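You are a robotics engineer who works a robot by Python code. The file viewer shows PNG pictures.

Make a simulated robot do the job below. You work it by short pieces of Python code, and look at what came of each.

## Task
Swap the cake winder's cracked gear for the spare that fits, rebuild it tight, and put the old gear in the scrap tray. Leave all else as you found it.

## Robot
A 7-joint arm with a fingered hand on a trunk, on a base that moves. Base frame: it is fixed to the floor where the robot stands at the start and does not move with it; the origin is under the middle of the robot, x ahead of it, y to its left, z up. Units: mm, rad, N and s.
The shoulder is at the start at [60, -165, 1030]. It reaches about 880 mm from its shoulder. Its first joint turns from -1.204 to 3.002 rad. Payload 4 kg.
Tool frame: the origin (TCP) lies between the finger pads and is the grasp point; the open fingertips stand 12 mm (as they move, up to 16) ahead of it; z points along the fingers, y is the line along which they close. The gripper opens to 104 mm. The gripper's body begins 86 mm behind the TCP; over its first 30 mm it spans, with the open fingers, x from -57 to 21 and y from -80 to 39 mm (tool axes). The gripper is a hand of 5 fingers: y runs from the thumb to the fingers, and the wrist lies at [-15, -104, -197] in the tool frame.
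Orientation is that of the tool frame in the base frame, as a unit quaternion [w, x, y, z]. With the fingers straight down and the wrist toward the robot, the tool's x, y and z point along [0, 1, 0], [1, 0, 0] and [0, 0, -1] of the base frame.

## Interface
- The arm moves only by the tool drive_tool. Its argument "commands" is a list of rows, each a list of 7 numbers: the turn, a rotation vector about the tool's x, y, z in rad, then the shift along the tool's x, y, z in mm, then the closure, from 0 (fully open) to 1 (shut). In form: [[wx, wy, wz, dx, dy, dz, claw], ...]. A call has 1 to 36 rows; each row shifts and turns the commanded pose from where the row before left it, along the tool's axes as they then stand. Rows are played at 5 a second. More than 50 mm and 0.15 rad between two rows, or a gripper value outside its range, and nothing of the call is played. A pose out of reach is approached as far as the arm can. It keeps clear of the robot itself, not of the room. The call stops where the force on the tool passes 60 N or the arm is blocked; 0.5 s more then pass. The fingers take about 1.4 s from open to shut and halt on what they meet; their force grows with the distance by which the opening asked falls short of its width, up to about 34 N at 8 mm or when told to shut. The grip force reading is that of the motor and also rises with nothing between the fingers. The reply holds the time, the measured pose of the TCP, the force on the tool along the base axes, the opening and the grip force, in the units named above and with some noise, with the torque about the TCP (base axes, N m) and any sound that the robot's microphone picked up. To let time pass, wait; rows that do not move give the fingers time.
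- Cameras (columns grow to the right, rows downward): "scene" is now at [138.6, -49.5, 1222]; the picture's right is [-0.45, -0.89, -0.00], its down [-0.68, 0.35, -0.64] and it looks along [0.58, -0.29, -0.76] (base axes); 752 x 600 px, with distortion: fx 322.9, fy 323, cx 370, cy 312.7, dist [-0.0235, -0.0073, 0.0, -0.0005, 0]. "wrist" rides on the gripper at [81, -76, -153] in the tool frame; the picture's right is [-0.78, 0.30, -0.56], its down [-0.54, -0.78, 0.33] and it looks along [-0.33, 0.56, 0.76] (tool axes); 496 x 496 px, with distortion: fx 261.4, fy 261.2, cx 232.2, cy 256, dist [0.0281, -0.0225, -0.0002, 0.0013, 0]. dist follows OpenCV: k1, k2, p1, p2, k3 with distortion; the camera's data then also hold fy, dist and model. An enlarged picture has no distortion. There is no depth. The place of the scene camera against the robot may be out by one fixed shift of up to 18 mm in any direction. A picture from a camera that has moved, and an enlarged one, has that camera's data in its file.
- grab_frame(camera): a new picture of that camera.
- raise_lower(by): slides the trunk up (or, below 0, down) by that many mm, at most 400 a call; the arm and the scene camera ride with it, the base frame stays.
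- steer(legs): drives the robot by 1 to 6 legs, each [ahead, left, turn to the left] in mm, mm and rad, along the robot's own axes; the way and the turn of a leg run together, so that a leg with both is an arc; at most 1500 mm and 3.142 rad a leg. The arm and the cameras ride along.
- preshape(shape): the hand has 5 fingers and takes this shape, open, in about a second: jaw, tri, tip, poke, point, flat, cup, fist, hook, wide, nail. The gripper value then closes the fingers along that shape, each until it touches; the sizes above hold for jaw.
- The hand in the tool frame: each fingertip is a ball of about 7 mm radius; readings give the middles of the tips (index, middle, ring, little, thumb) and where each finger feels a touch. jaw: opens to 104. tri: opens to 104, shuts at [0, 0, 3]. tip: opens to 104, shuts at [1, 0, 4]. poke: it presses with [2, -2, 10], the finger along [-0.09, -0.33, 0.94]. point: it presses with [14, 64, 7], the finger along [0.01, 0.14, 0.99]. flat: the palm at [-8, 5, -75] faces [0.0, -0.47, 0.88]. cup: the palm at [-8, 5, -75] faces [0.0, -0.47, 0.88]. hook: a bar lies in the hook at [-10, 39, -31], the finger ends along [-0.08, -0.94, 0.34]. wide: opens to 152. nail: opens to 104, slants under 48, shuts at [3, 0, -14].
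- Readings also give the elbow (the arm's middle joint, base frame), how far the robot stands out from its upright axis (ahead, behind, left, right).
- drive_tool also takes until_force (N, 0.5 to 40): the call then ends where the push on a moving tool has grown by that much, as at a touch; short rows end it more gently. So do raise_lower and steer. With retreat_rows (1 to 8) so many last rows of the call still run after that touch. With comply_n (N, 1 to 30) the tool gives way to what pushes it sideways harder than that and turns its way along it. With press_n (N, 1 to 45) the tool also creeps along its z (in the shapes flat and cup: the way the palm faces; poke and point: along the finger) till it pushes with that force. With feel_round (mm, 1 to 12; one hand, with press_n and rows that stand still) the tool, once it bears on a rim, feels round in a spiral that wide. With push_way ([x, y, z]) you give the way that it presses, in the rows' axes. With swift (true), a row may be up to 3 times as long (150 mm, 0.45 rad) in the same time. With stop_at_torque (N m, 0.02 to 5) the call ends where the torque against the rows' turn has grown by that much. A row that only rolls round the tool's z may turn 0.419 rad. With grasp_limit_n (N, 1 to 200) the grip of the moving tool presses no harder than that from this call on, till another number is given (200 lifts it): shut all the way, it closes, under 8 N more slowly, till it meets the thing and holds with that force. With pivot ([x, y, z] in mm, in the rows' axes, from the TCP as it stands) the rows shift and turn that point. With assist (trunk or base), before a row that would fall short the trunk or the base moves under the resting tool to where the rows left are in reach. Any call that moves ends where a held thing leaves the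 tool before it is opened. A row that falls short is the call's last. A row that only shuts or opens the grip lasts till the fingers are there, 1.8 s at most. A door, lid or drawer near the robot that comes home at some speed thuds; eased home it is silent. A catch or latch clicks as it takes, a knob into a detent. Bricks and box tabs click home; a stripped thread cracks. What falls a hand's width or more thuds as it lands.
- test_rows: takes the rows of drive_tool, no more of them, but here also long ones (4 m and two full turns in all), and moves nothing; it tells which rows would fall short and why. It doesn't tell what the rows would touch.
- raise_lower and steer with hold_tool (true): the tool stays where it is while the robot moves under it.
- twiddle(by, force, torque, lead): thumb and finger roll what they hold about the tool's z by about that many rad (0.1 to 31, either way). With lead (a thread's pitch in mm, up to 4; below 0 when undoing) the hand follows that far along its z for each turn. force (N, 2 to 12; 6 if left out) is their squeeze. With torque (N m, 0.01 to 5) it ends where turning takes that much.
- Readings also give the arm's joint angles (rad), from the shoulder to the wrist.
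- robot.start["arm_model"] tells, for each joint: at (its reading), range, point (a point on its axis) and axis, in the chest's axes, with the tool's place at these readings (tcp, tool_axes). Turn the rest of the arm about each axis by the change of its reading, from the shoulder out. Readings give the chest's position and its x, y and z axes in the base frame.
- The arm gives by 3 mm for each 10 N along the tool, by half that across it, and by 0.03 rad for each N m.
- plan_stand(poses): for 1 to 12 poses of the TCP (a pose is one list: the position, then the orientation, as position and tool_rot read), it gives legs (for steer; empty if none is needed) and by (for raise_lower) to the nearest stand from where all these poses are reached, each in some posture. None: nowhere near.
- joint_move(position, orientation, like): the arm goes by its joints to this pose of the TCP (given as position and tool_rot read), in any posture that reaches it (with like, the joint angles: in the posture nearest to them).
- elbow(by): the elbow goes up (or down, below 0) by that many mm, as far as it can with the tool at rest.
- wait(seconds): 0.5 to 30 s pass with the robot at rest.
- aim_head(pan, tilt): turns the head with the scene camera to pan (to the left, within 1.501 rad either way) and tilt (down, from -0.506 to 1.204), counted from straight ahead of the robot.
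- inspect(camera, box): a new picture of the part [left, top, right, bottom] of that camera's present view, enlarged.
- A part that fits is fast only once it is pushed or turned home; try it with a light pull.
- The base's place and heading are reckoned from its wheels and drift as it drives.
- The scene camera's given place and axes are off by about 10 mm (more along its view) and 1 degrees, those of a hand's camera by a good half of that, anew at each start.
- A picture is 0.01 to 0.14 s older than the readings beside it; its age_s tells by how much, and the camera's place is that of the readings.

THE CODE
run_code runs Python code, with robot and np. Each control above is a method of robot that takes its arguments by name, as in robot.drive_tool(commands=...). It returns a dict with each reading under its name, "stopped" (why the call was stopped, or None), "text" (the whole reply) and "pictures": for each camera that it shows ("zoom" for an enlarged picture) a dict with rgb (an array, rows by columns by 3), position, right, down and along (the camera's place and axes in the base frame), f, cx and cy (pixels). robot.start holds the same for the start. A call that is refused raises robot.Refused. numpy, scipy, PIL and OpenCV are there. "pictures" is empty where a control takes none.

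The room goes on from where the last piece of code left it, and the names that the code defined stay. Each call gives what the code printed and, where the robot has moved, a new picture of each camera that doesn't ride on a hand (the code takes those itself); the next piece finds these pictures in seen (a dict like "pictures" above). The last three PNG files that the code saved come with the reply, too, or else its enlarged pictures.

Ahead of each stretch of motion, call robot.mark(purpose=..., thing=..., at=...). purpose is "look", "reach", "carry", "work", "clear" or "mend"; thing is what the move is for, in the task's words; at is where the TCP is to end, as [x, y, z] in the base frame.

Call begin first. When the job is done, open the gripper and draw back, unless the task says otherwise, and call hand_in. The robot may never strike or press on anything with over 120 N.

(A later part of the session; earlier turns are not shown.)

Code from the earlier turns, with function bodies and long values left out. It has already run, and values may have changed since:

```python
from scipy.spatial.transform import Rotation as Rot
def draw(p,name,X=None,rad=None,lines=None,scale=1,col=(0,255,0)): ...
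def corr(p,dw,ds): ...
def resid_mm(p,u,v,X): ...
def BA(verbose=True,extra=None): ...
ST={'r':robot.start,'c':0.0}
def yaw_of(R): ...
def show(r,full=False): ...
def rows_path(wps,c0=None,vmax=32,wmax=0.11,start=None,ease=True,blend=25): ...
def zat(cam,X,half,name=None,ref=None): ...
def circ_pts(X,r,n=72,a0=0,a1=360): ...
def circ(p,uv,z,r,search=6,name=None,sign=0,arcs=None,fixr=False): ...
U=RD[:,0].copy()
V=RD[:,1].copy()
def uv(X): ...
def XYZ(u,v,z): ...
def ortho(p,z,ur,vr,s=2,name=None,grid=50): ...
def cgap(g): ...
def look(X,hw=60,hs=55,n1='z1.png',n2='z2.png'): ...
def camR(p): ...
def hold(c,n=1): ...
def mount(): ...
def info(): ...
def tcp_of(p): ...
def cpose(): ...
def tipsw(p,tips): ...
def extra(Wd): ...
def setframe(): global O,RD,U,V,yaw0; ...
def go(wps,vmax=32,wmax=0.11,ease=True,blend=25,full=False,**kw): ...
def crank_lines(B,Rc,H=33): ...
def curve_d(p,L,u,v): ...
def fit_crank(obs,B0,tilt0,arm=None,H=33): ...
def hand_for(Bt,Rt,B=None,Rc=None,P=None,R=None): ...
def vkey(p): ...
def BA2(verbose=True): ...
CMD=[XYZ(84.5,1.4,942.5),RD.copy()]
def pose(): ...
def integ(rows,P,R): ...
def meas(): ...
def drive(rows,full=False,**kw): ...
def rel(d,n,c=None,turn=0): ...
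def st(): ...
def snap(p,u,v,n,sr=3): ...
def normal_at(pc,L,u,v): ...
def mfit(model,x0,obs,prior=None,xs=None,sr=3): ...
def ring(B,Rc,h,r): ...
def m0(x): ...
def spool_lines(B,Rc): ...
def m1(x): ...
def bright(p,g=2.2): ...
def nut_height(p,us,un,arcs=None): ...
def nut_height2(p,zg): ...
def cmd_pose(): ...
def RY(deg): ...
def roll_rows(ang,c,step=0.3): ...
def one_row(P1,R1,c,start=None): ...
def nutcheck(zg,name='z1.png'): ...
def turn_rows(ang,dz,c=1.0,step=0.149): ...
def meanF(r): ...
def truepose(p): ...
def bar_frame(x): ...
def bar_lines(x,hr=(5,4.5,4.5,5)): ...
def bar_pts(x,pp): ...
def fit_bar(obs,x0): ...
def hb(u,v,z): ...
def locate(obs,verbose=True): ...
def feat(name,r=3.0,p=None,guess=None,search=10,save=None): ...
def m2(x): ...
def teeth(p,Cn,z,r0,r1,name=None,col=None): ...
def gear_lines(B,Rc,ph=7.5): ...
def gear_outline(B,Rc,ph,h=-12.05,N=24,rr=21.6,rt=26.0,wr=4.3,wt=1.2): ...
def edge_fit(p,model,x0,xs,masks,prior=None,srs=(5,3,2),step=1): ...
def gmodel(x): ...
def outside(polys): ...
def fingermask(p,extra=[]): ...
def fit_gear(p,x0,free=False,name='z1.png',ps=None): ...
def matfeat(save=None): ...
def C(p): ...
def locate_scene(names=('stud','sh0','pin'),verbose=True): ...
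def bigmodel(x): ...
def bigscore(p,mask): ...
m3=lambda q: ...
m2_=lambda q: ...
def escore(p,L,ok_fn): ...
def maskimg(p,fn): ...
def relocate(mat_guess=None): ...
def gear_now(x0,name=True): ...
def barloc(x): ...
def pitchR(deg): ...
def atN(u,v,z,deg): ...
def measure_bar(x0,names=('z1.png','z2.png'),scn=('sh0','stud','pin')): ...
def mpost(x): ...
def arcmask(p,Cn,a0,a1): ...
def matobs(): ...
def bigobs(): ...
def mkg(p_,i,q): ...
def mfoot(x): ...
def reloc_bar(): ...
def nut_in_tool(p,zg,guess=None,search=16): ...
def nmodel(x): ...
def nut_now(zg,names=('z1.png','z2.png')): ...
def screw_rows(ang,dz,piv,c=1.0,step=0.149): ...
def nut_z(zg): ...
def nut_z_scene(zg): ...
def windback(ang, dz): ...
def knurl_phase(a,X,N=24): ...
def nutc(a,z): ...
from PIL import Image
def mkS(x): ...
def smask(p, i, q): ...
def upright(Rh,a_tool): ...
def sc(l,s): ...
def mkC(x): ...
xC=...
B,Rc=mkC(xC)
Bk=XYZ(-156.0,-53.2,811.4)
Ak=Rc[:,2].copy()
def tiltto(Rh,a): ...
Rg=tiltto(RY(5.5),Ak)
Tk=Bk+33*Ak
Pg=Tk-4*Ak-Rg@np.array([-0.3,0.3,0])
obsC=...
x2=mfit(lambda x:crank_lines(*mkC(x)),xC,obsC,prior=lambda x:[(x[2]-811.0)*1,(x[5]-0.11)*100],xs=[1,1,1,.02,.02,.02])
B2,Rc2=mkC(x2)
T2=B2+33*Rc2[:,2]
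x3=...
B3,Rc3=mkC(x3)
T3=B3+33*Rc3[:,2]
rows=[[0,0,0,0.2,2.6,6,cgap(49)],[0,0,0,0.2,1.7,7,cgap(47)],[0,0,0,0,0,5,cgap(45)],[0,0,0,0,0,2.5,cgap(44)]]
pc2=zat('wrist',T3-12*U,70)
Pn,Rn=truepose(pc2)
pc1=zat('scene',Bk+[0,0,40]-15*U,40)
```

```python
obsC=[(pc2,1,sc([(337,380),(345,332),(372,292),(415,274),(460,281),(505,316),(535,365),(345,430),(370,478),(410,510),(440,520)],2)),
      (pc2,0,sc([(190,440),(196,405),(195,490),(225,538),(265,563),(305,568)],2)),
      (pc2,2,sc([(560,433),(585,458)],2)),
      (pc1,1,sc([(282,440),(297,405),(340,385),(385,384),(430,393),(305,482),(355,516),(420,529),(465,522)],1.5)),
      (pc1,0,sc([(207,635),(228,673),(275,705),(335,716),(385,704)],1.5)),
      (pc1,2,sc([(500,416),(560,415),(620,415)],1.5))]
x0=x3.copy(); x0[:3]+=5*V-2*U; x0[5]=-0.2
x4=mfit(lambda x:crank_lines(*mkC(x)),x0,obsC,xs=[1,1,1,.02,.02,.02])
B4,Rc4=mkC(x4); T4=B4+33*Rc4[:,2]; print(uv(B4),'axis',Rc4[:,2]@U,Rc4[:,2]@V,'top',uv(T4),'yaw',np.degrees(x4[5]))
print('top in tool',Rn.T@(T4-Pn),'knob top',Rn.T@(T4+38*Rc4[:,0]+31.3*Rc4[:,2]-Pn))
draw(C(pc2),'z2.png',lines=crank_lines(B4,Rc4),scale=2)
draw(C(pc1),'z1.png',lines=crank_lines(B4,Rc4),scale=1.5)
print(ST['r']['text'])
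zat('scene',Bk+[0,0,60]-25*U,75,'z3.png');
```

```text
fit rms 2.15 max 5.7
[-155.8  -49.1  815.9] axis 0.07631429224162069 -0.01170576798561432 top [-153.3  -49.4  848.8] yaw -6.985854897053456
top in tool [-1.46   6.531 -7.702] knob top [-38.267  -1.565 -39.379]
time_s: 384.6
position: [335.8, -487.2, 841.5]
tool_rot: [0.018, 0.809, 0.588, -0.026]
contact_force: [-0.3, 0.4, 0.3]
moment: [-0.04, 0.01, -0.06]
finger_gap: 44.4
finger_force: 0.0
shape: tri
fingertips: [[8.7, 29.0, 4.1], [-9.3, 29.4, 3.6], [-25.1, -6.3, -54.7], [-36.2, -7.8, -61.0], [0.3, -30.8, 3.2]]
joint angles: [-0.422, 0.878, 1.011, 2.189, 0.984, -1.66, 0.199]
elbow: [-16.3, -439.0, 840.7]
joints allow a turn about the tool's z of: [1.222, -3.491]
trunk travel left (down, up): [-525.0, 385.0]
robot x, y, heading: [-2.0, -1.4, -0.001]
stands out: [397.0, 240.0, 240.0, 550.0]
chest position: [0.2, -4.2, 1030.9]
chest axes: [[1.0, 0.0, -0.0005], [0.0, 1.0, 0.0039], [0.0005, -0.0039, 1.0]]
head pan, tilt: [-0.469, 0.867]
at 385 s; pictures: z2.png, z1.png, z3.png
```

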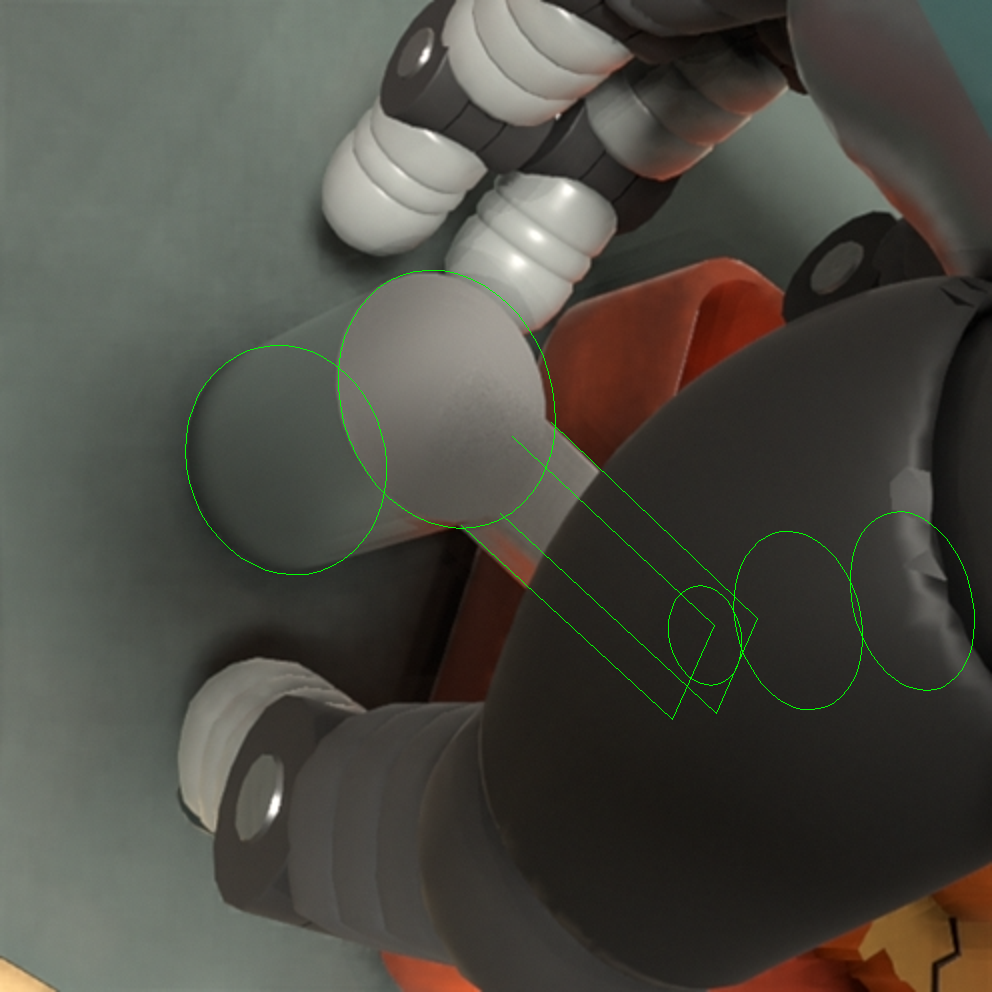

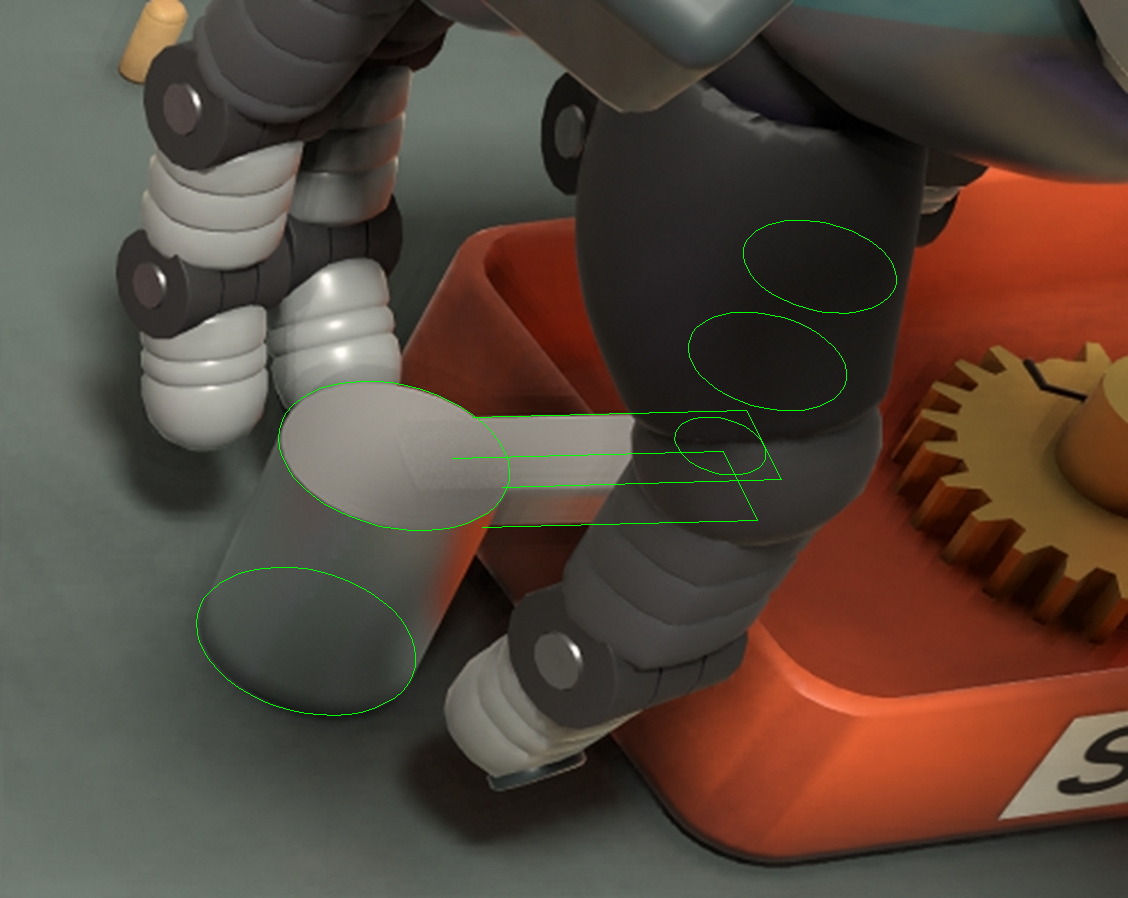

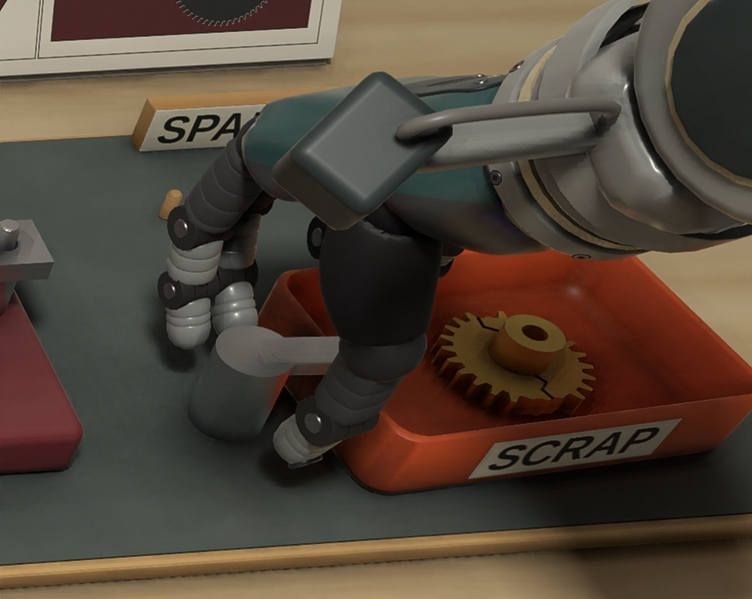

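```python
for ob in (obsC[:3],obsC[3:]):
    x4=mfit(lambda x:crank_lines(*mkC(x)),x4,ob,prior=lambda x:[(x[2]-811.3)*10],xs=[1,1,1,.02,.02,.02])
    B4,Rc4=mkC(x4); T4=B4+33*Rc4[:,2]; print(uv(B4),'axis',Rc4[:,2]@U,Rc4[:,2]@V,'top',uv(T4),'yaw',np.degrees(x4[5]))
    print('top in tool',Rn.T@(T4-Pn),'knob top',Rn.T@(T4+38*Rc4[:,0]+31.3*Rc4[:,2]-Pn))
    draw(C(ob[0][0]),'z2.png' if ob[0][0] is pc2 else 'z1.png',lines=crank_lines(B4,Rc4),scale=2 if ob[0][0] is pc2 else 1.5)
    if ob[0][0] is pc2: xw=x4.copy()
```

```text
fit rms 0.88 max 2.7
[-157.5  -46.5  811.3] axis 0.07211882663371302 -0.010586421413508428 top [-155.1  -46.8  844.2] yaw -5.708316609978981
top in tool [-3.206  8.959 -2.93 ] knob top [-40.316   1.719 -34.46 ]
fit rms 1.23 max 3.7
[-159.9  -45.   811.3] axis 0.07621595101063368 0.0018333657106561474 top [-157.3  -44.9  844.2] yaw -6.323502047786206
top in tool [-5.609 10.676 -2.788] knob top [-42.547   3.452 -34.522]
at 385 s; pictures: z2.png, z1.png
```

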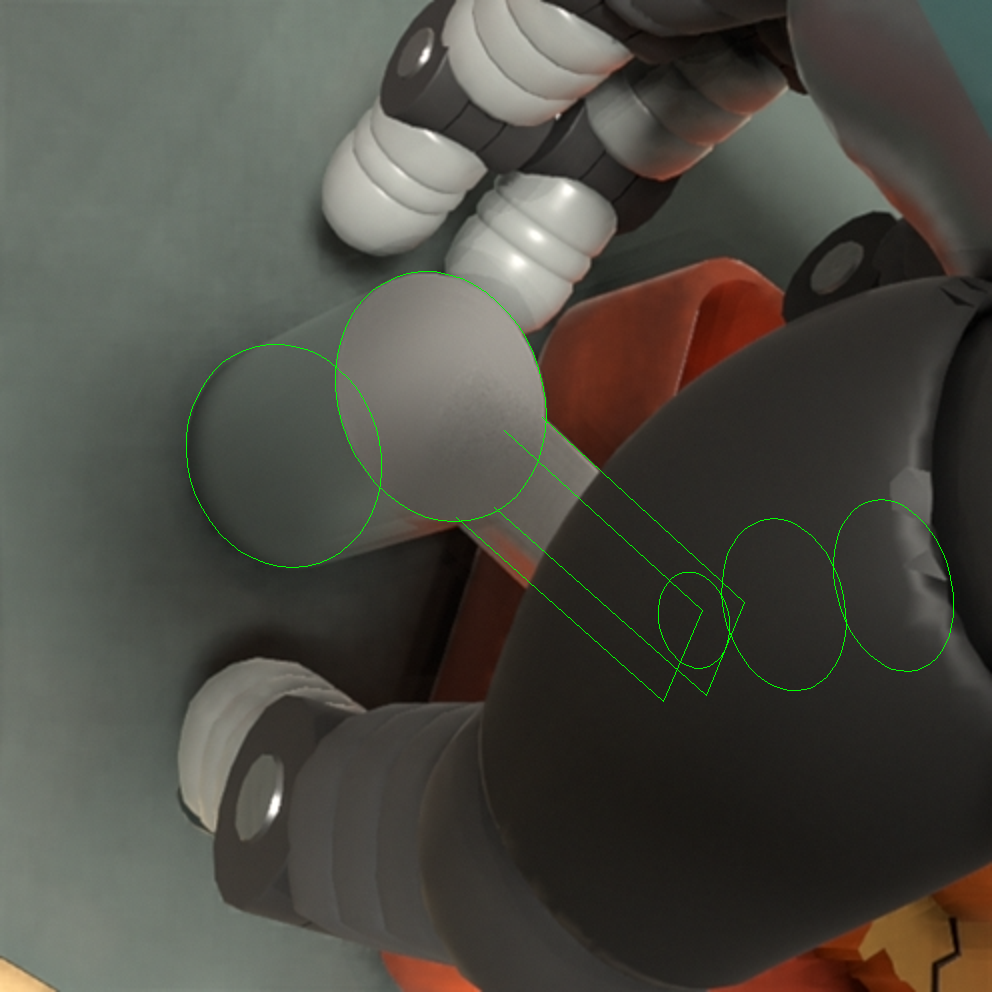

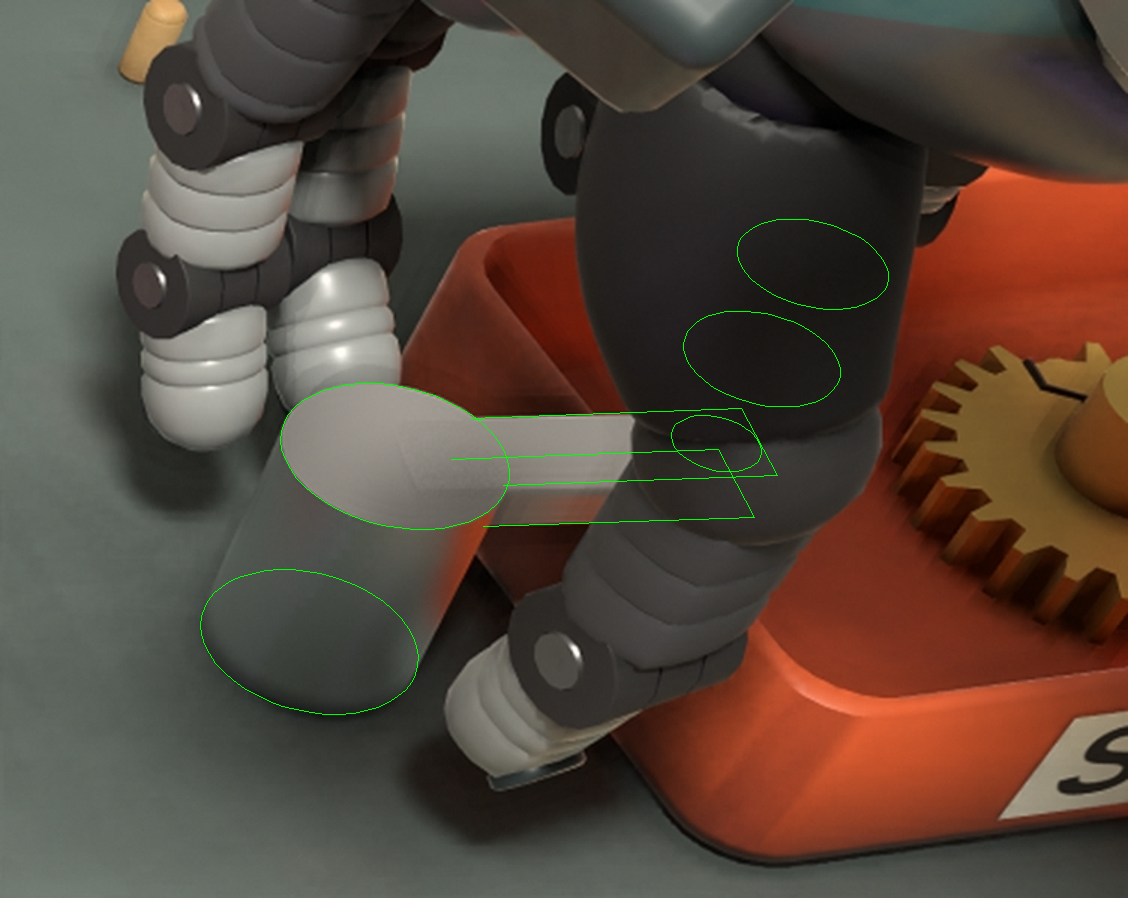

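```python
print([ (np.round(j['range'],2)) for j in robot.start['arm_model']['joints']] if 'joints' in robot.start['arm_model'] else robot.start['arm_model'].keys())
B4,Rc4=mkC(xw); T4=B4+33*Rc4[:,2]
robot.mark(purpose='mend',thing='crank',at=[float(a) for a in T4-4*Rc4[:,2]])
rows=[[0,0,0,-0.5,3,0,cgap(44)],[0,0,0,-1.2,3,0,cgap(44)],[0,0,0,-1.2,2.7,0.5,cgap(44)]]
r=drive(rows); st(); info()
pc2=zat('wrist',T4-12*U,70); Pn,Rn=truepose(pc2); print('top in tool',Rn.T@(T4-Pn))
draw(C(pc2),'z2.png',lines=crank_lines(B4,Rc4),scale=2)
pc1=zat('scene',Bk+[0,0,40]-15*U,40)
draw(C(pc1),'z1.png',lines=crank_lines(B4,Rc4),scale=1.5)
```

```text
dict_keys(['at', 'range', 'point', 'axis', 'slides', 'tcp', 'tool_axes'])
t 385.4 stop None pos [344.2, -495.0, 838.8] yaw -18.07 z [-0.021 -0.06  -0.998] F [1.0, 0.6, -0.7] M [-0.03, 0.03, 0.03] gap 44.4 ff 0.0
  cmd [-155.   -40.6  841.5] cam [-155.8  -45.7  840.4] read [-155.4  -44.4  838.8] yaw 4.90 tilt(u,v) -0.065 0.005
['fingertips: [[8.7, 29.0, 4.1], [-9.3, 29.4, 3.6], [-25.1, -6.3, -54.7], [-36.2, -7.8, -61.0], [0.3, -30.8, 3.2]]']
top in tool [ 0.542 -1.072 -3.881]
at 385 s; pictures: scene, z2.png, z1.png
```

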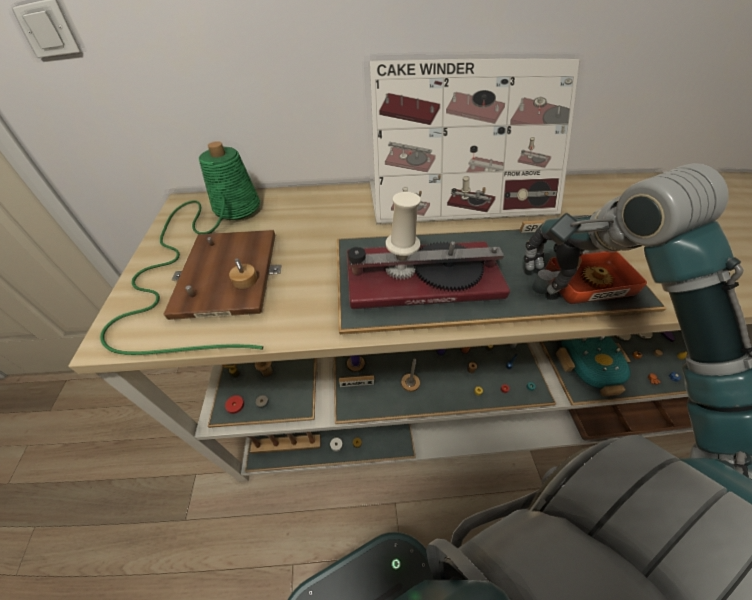

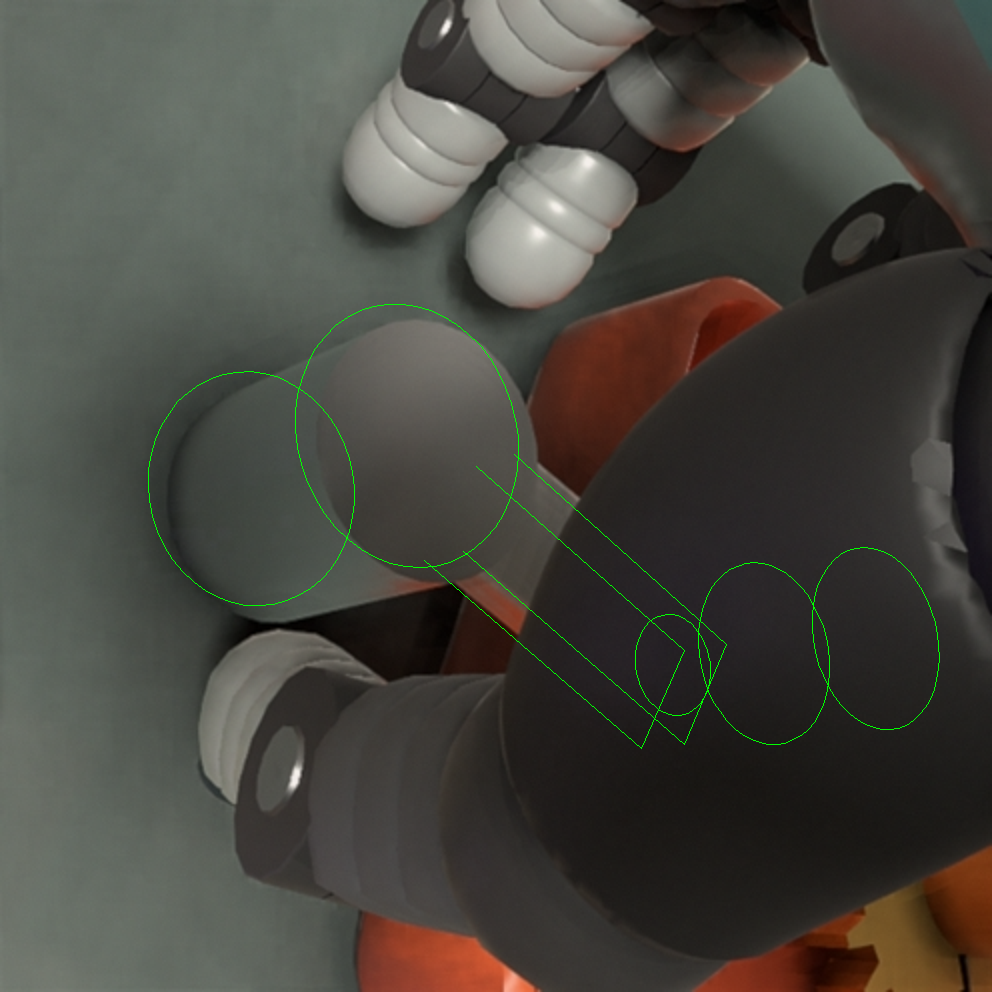

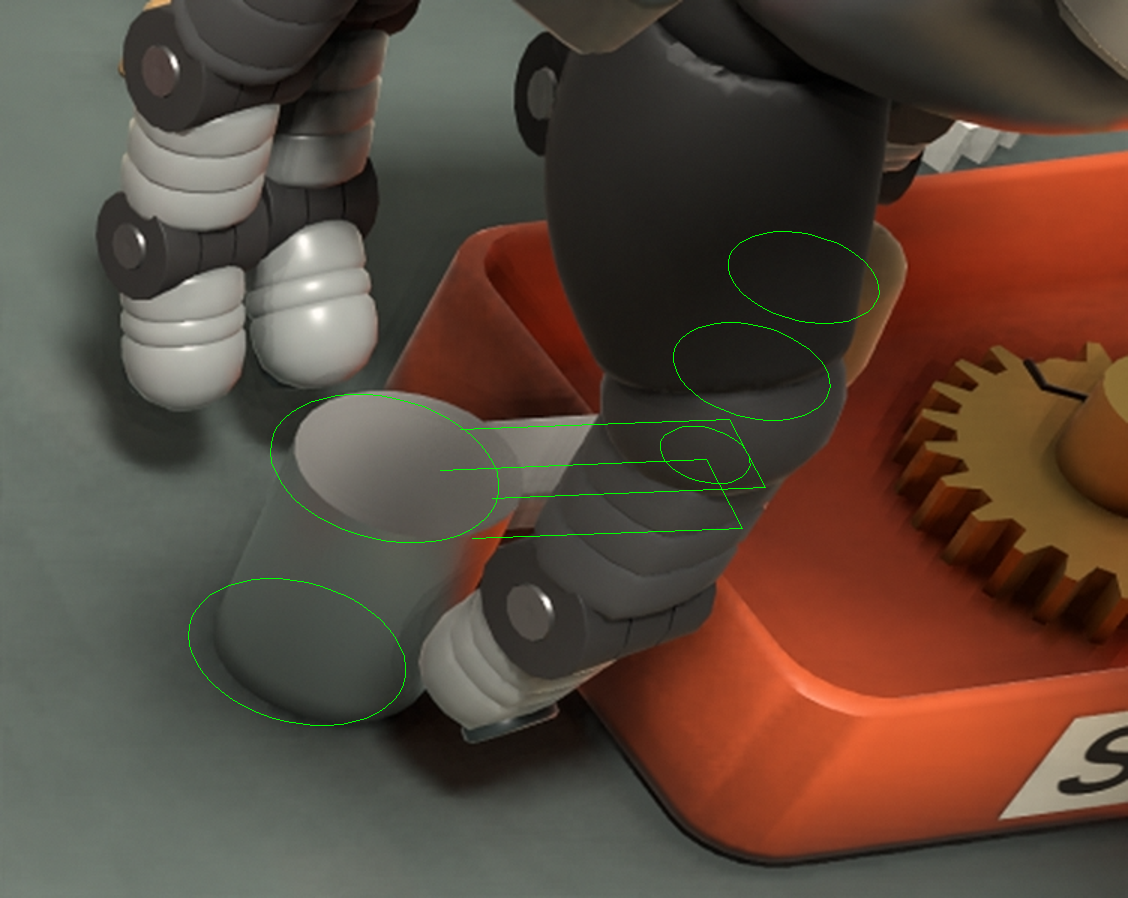

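```python
obsC=[(pc2,1,sc([(317,430),(326,380),(355,337),(400,320),(445,324),(490,358),(525,412),(326,485),(352,535),(392,570),(425,581)],2)),
      (pc2,0,sc([(168,490),(174,455),(173,540),(203,590),(243,617),(285,622)],2)),
      (pc2,2,sc([(548,471),(570,490)],2))]
x0=xw.copy(); x0[:3]+=-3*U
x5=mfit(lambda x:crank_lines(*mkC(x)),x0,obsC,prior=lambda x:[(x[2]-811.3)*3],xs=[1,1,1,.02,.02,.02])
B5,Rc5=mkC(x5); T5=B5+33*Rc5[:,2]; print(uv(B5),'axis',Rc5[:,2]@U,Rc5[:,2]@V,'top',uv(T5),'yaw',np.degrees(x5[5]))
print('top in tool',Rn.T@(T5-Pn),'knob top',Rn.T@(T5+38*Rc5[:,0]+31.3*Rc5[:,2]-Pn))
draw(C(pc2),'z2.png',lines=crank_lines(B5,Rc5),scale=2)
draw(C(pc1),'z1.png',lines=crank_lines(B5,Rc5),scale=1.5)
print(np.round(robot.start['arm_model']['range'],2))
```

```text
fit rms 0.66 max 1.4
[-160.4  -46.6  811.3] axis 0.082904618117338 -0.006547274147644173 top [-157.7  -46.9  844.2] yaw -1.6234341306589293
top in tool [-2.051 -1.307 -3.73 ] knob top [-39.233  -5.745 -35.69 ]
[[-1.15  2.97]
 [-0.4   2.57]
 [-2.57  2.57]
 [ 0.03  2.51]
 [-2.86  2.86]
 [-2.01  2.01]
 [-3.    3.  ]]
at 385 s; pictures: z2.png, z1.png
```

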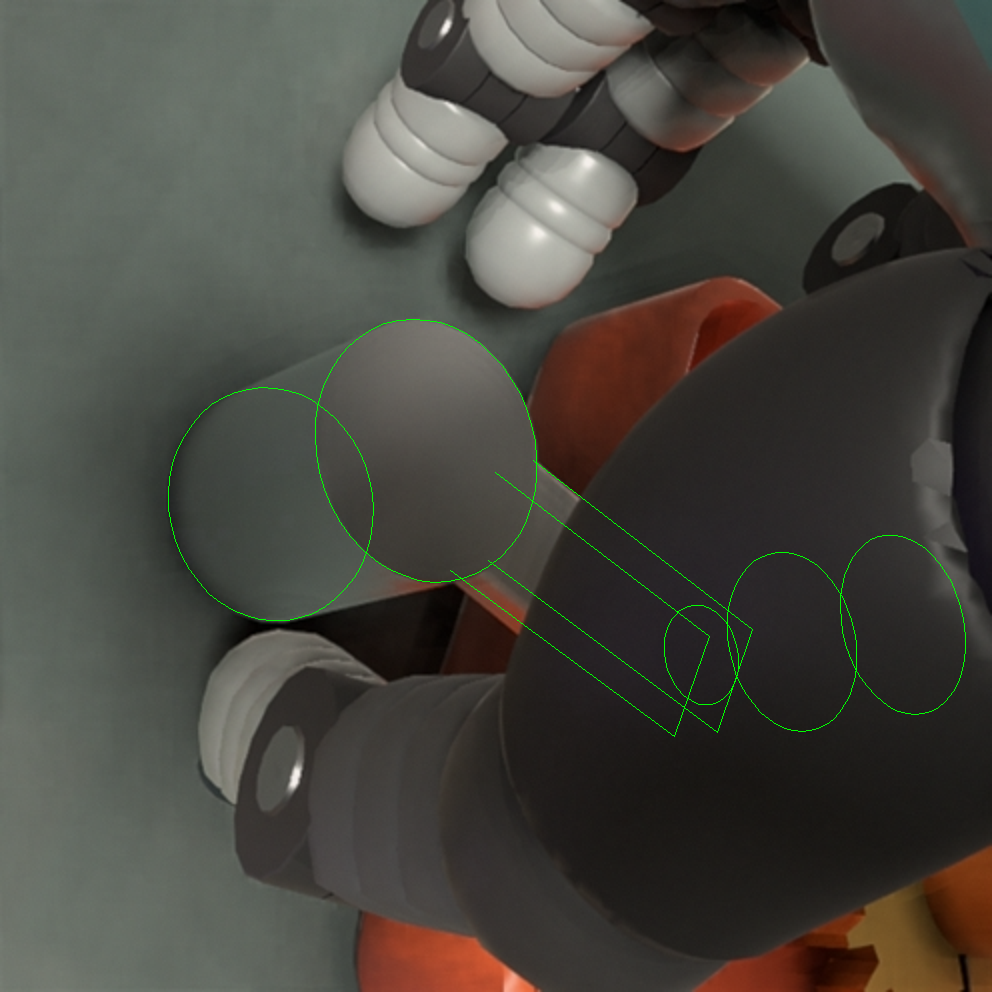

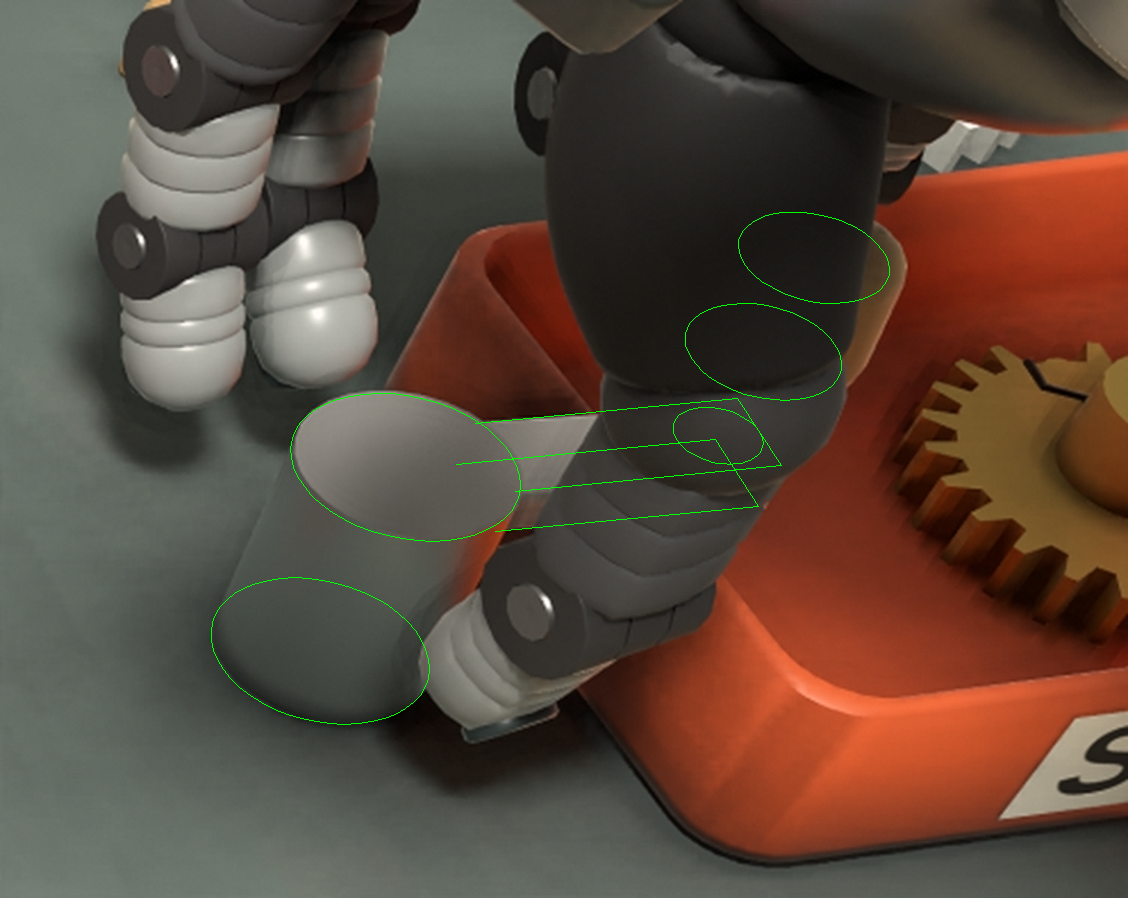

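```python
robot.mark(purpose='reach',thing='crank',at=[float(a) for a in T5-4*Rc5[:,2]])
r=drive([[0,0,0,-1.5,-0.8,0.8,cgap(34)]]+hold(cgap(26),1)+hold(1.0,2),grasp_limit_n=20); st(); info()
pc2=zat('wrist',T5-12*U,70); Pn,Rn=truepose(pc2); print('top in tool',Rn.T@(T5-Pn))
draw(C(pc2),'z2.png',lines=crank_lines(B5,Rc5),scale=2)
pc1=zat('scene',Bk+[0,0,40]-15*U,40)
draw(C(pc1),'z1.png',lines=crank_lines(B5,Rc5),scale=1.5)
```

```text
t 387.2 stop None pos [341.3, -495.2, 839.0] yaw -18.07 z [-0.021 -0.06  -0.998] F [1.2, 0.4, 0.2] M [0.01, 0.01, 0.03] gap 21.3 ff 13.6
  cmd [-156.6  -41.2  840.8] cam [-156.4  -47.2  840.5] read [-156.7  -47.   839. ] yaw 4.90 tilt(u,v) -0.064 0.005
['mean force: [0.26, 0.07, -0.13]', 'fingertips: [[8.4, 13.6, 2.9], [-8.3, 18.2, 4.1], [-24.6, -6.6, -63.3], [-36.3, -7.7, -68.2], [0.7, -15.7, 2.7]]', 'touch: [[6.0, 10.5, 2.4], [-7.9, 14.4, 3.0], -, -, [0.8, -11.4, 2.2]]']
top in tool [-1.527  0.252 -3.665]
at 387 s; pictures: scene, z2.png, z1.png
```

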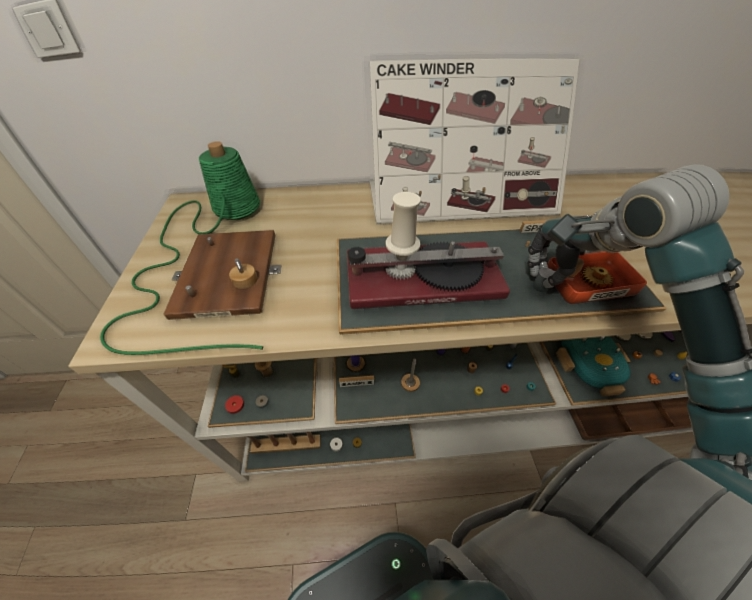

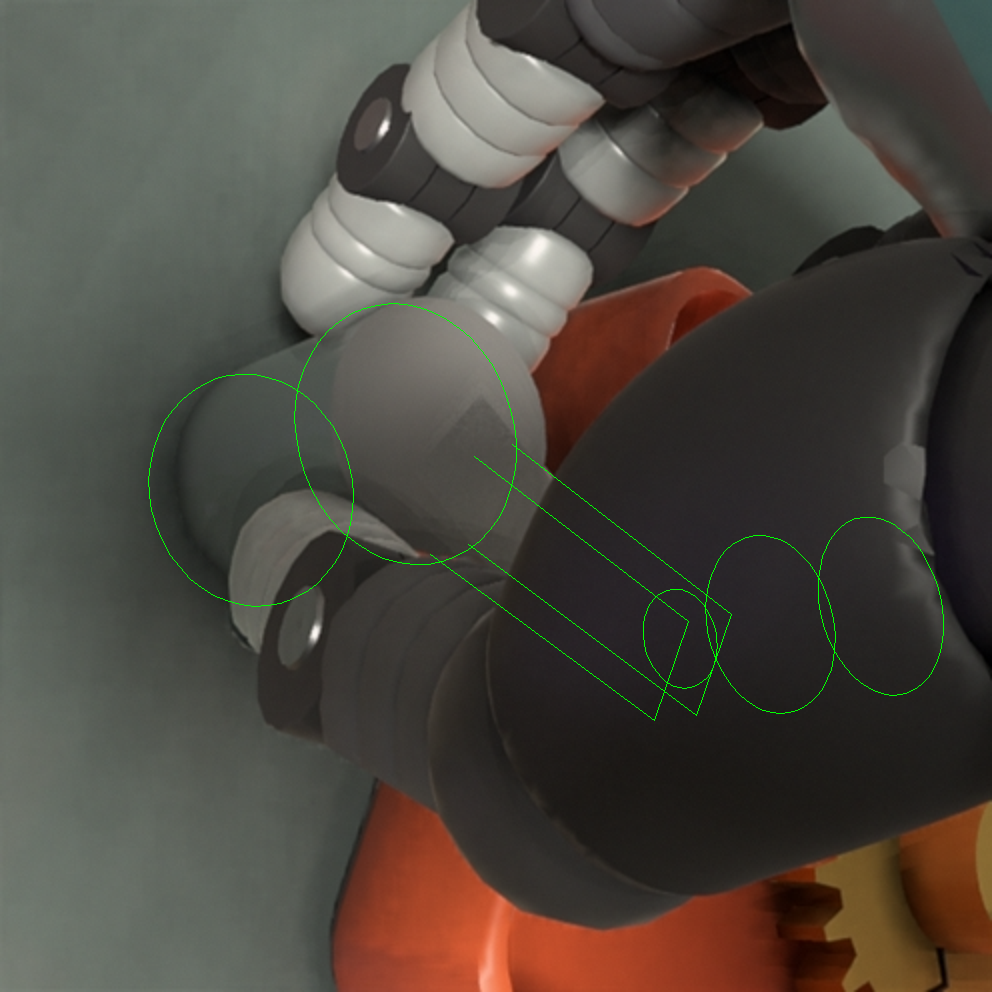

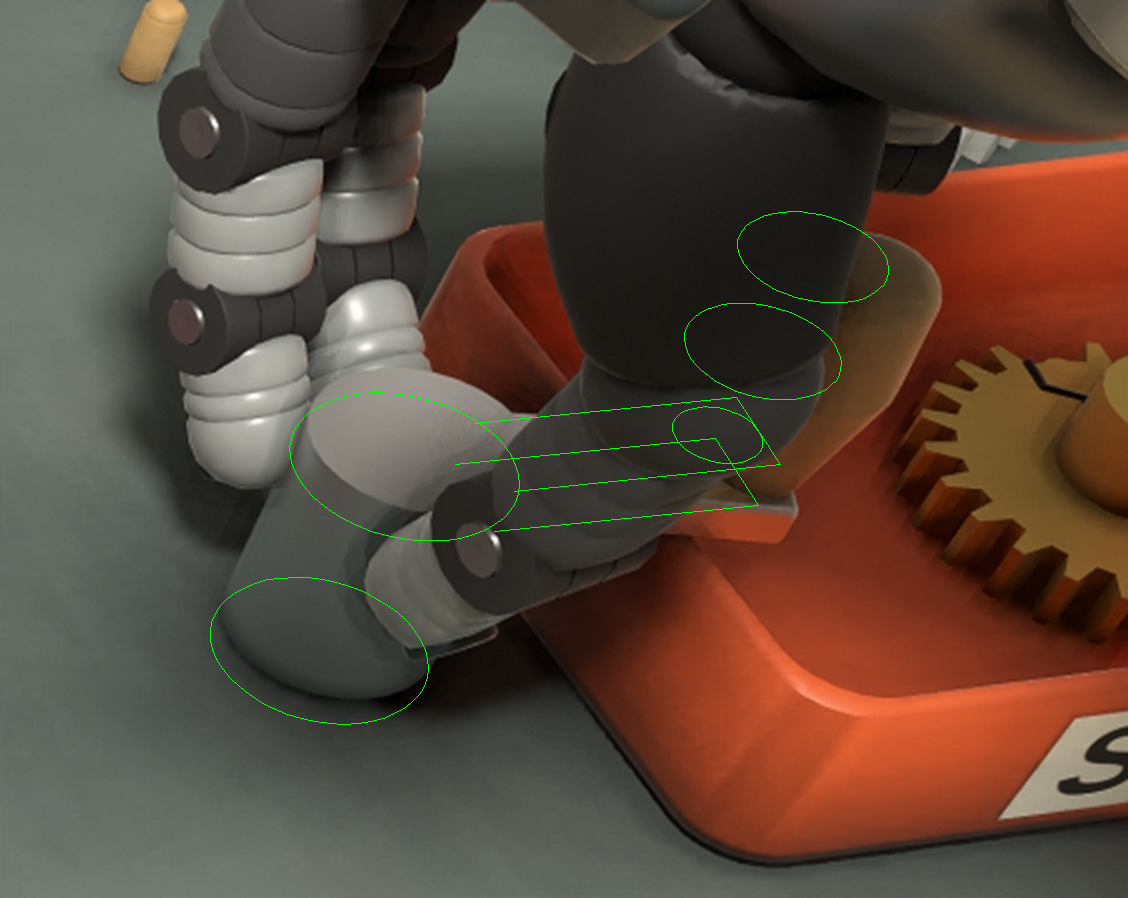

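```python
robot.mark(purpose='carry',thing='crank',at=[float(a) for a in XYZ(0,0,891.5)])
CMD[0]=XYZ(-156.5,-47,840.3)
r=drive(rel([0,0,5],1,1.0)+rel([0,0,20],2,1.0)+rel([0,0,6],1,1.0)); st(); info()
pc2=zat('wrist',T5-12*U+[0,0,25],70); Pn,Rn=truepose(pc2)
Image.fromarray(pc2['rgb']).resize((992,992),Image.BICUBIC).save('z2.png')
pc1=zat('scene',Bk+[0,0,65]-15*U,40)
Image.fromarray(pc1['rgb']).resize((1128,900),Image.BICUBIC).save('z1.png')
```

```text
t 388.5 stop None pos [343.0, -495.8, 871.3] yaw -18.07 z [-0.019 -0.058 -0.998] F [-0.3, 1.1, -0.3] M [-0.02, -0.01, 0.01] gap 21.3 ff 18.8
  cmd [-156.5  -47.   871.3] cam [-157.2  -45.8  870.4] read [-156.6  -45.2  871.3] yaw 4.84 tilt(u,v) -0.064 0.006
['fingertips: [[8.4, 13.6, 2.9], [-8.3, 18.2, 4.1], [-25.3, -4.0, -66.7], [-37.5, -6.6, -70.9], [0.7, -15.7, 2.7]]', 'touch: [[5.0, 10.9, 2.1], [-7.9, 14.1, 2.9], -, -, [0.3, -11.4, 1.4]]']
at 388 s; pictures: scene, z2.png, z1.png
```

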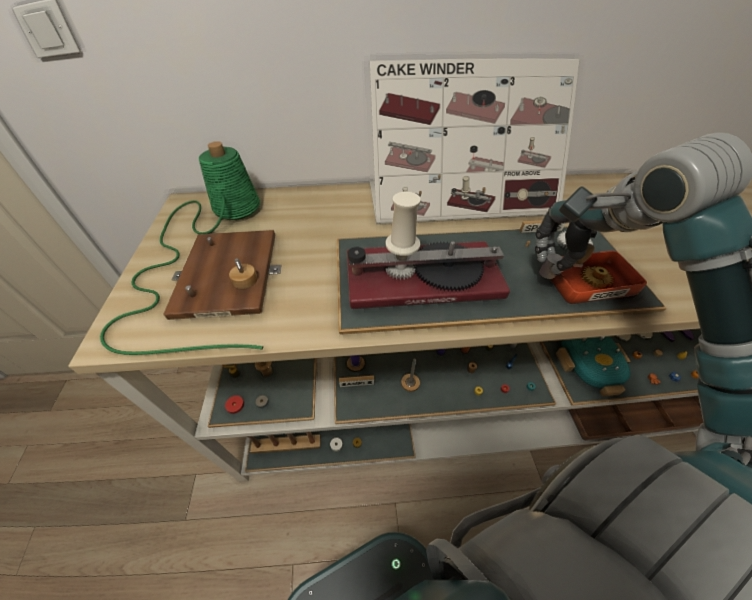

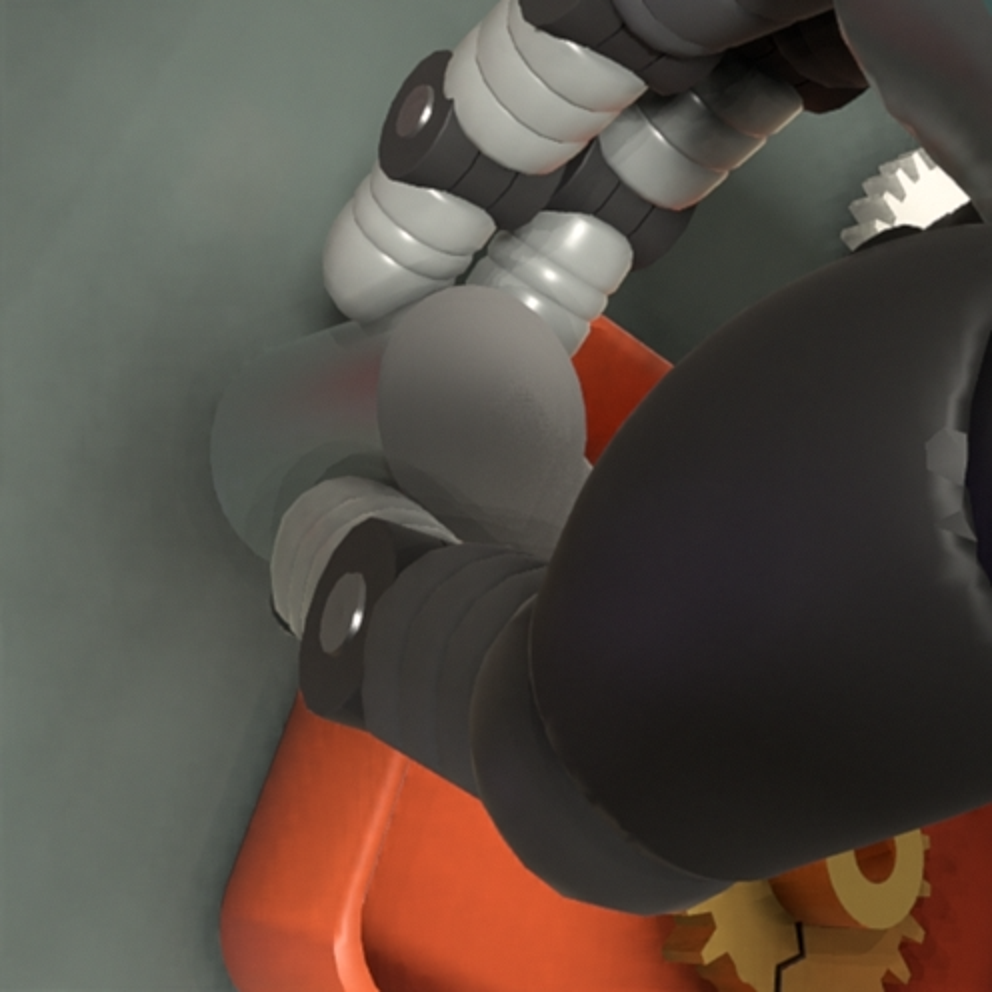

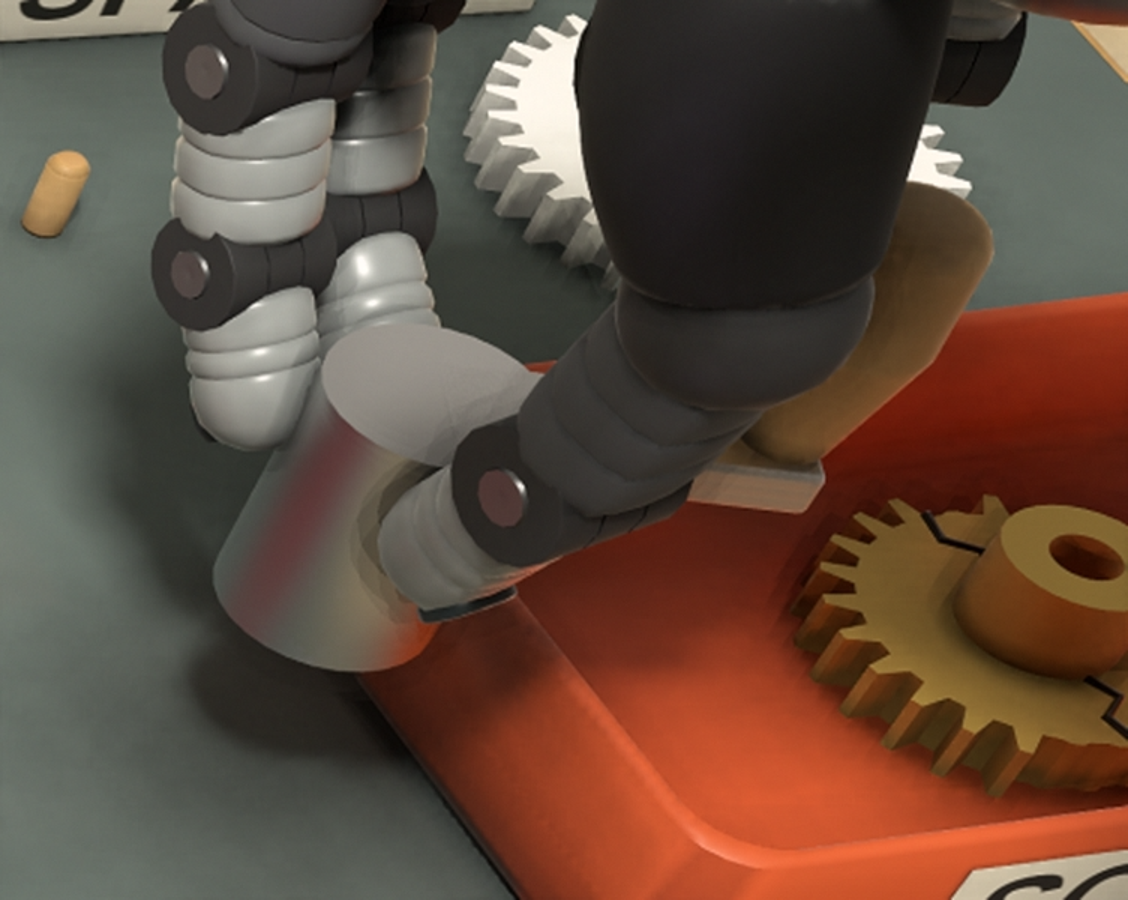

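```python
obsW=[(pc2,1,sc([(380,390),(388,345),(415,305),(460,286),(505,290),(548,322),(575,372),(585,425),(386,440),(400,478)],2)),
      (pc2,0,sc([(212,445),(218,400),(240,368),(217,490),(238,532),(260,555)],2))]
obsS=[(pc1,1,sc([(323,378),(335,345),(375,326),(420,324),(470,337),(510,358),(340,414),(380,446),(420,462)],1.5)),
      (pc1,0,sc([(215,580),(230,615),(275,653),(340,671),(390,666),(420,651)],1.5)),
      (pc1,2,sc([(730,465),(770,470),(810,476)],1.5))]
def prior_grip(x):
    B,Rc=mkC(x); b=Rn.T@(B-Pn); a=Rn.T@Rc[:,2]; q=b+a*(2.5-b[2])/a[2]
    return [(q[0]+2.3)/1.5,(q[1]-0.8)/1.5]
x0=x5.copy(); x0[2]+=31; x0[5]=-0.25
for ob in (obsW,obsW+obsS):
    x6=mfit(lambda x:crank_lines(*mkC(x)),x0,ob,prior=lambda x:prior_grip(x)+[(x[5]+0.25)*2],xs=[1,1,1,.02,.02,.02])
    B6,Rc6=mkC(x6); T6=B6+33*Rc6[:,2]; print(uv(B6),'axis',Rc6[:,2]@U,Rc6[:,2]@V,'top',uv(T6),'yaw',np.degrees(x6[5]))
    print('top in tool',Rn.T@(T6-Pn),'foot',Rn.T@(B6-Pn),'axis',Rn.T@Rc6[:,2])
    x0=x6
draw(C(pc2),'z2.png',lines=crank_lines(B6,Rc6),scale=2)
draw(C(pc1),'z1.png',lines=crank_lines(B6,Rc6),scale=1.5)
```

```text
fit rms 0.77 max 3.0
[-160.8  -43.4  843.4] axis 0.011429472204092985 -0.018852648028020287 top [-160.5  -44.   876.4] yaw -13.532361781441326
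top in tool [-3.771  1.545 -5.764] foot [-2.072  2.117 27.187] axis [-0.051 -0.017 -0.999]
fit rms 1.05 max 3.0
[-160.   -44.7  845.9] axis 0.015077351631547687 -0.023757980615306 top [-159.5  -45.5  878.8] yaw -16.471915855901003
top in tool [-2.886  0.153 -8.296] foot [-1.32   0.876 24.659] axis [-0.047 -0.022 -0.999]
at 388 s; pictures: z2.png, z1.png
```

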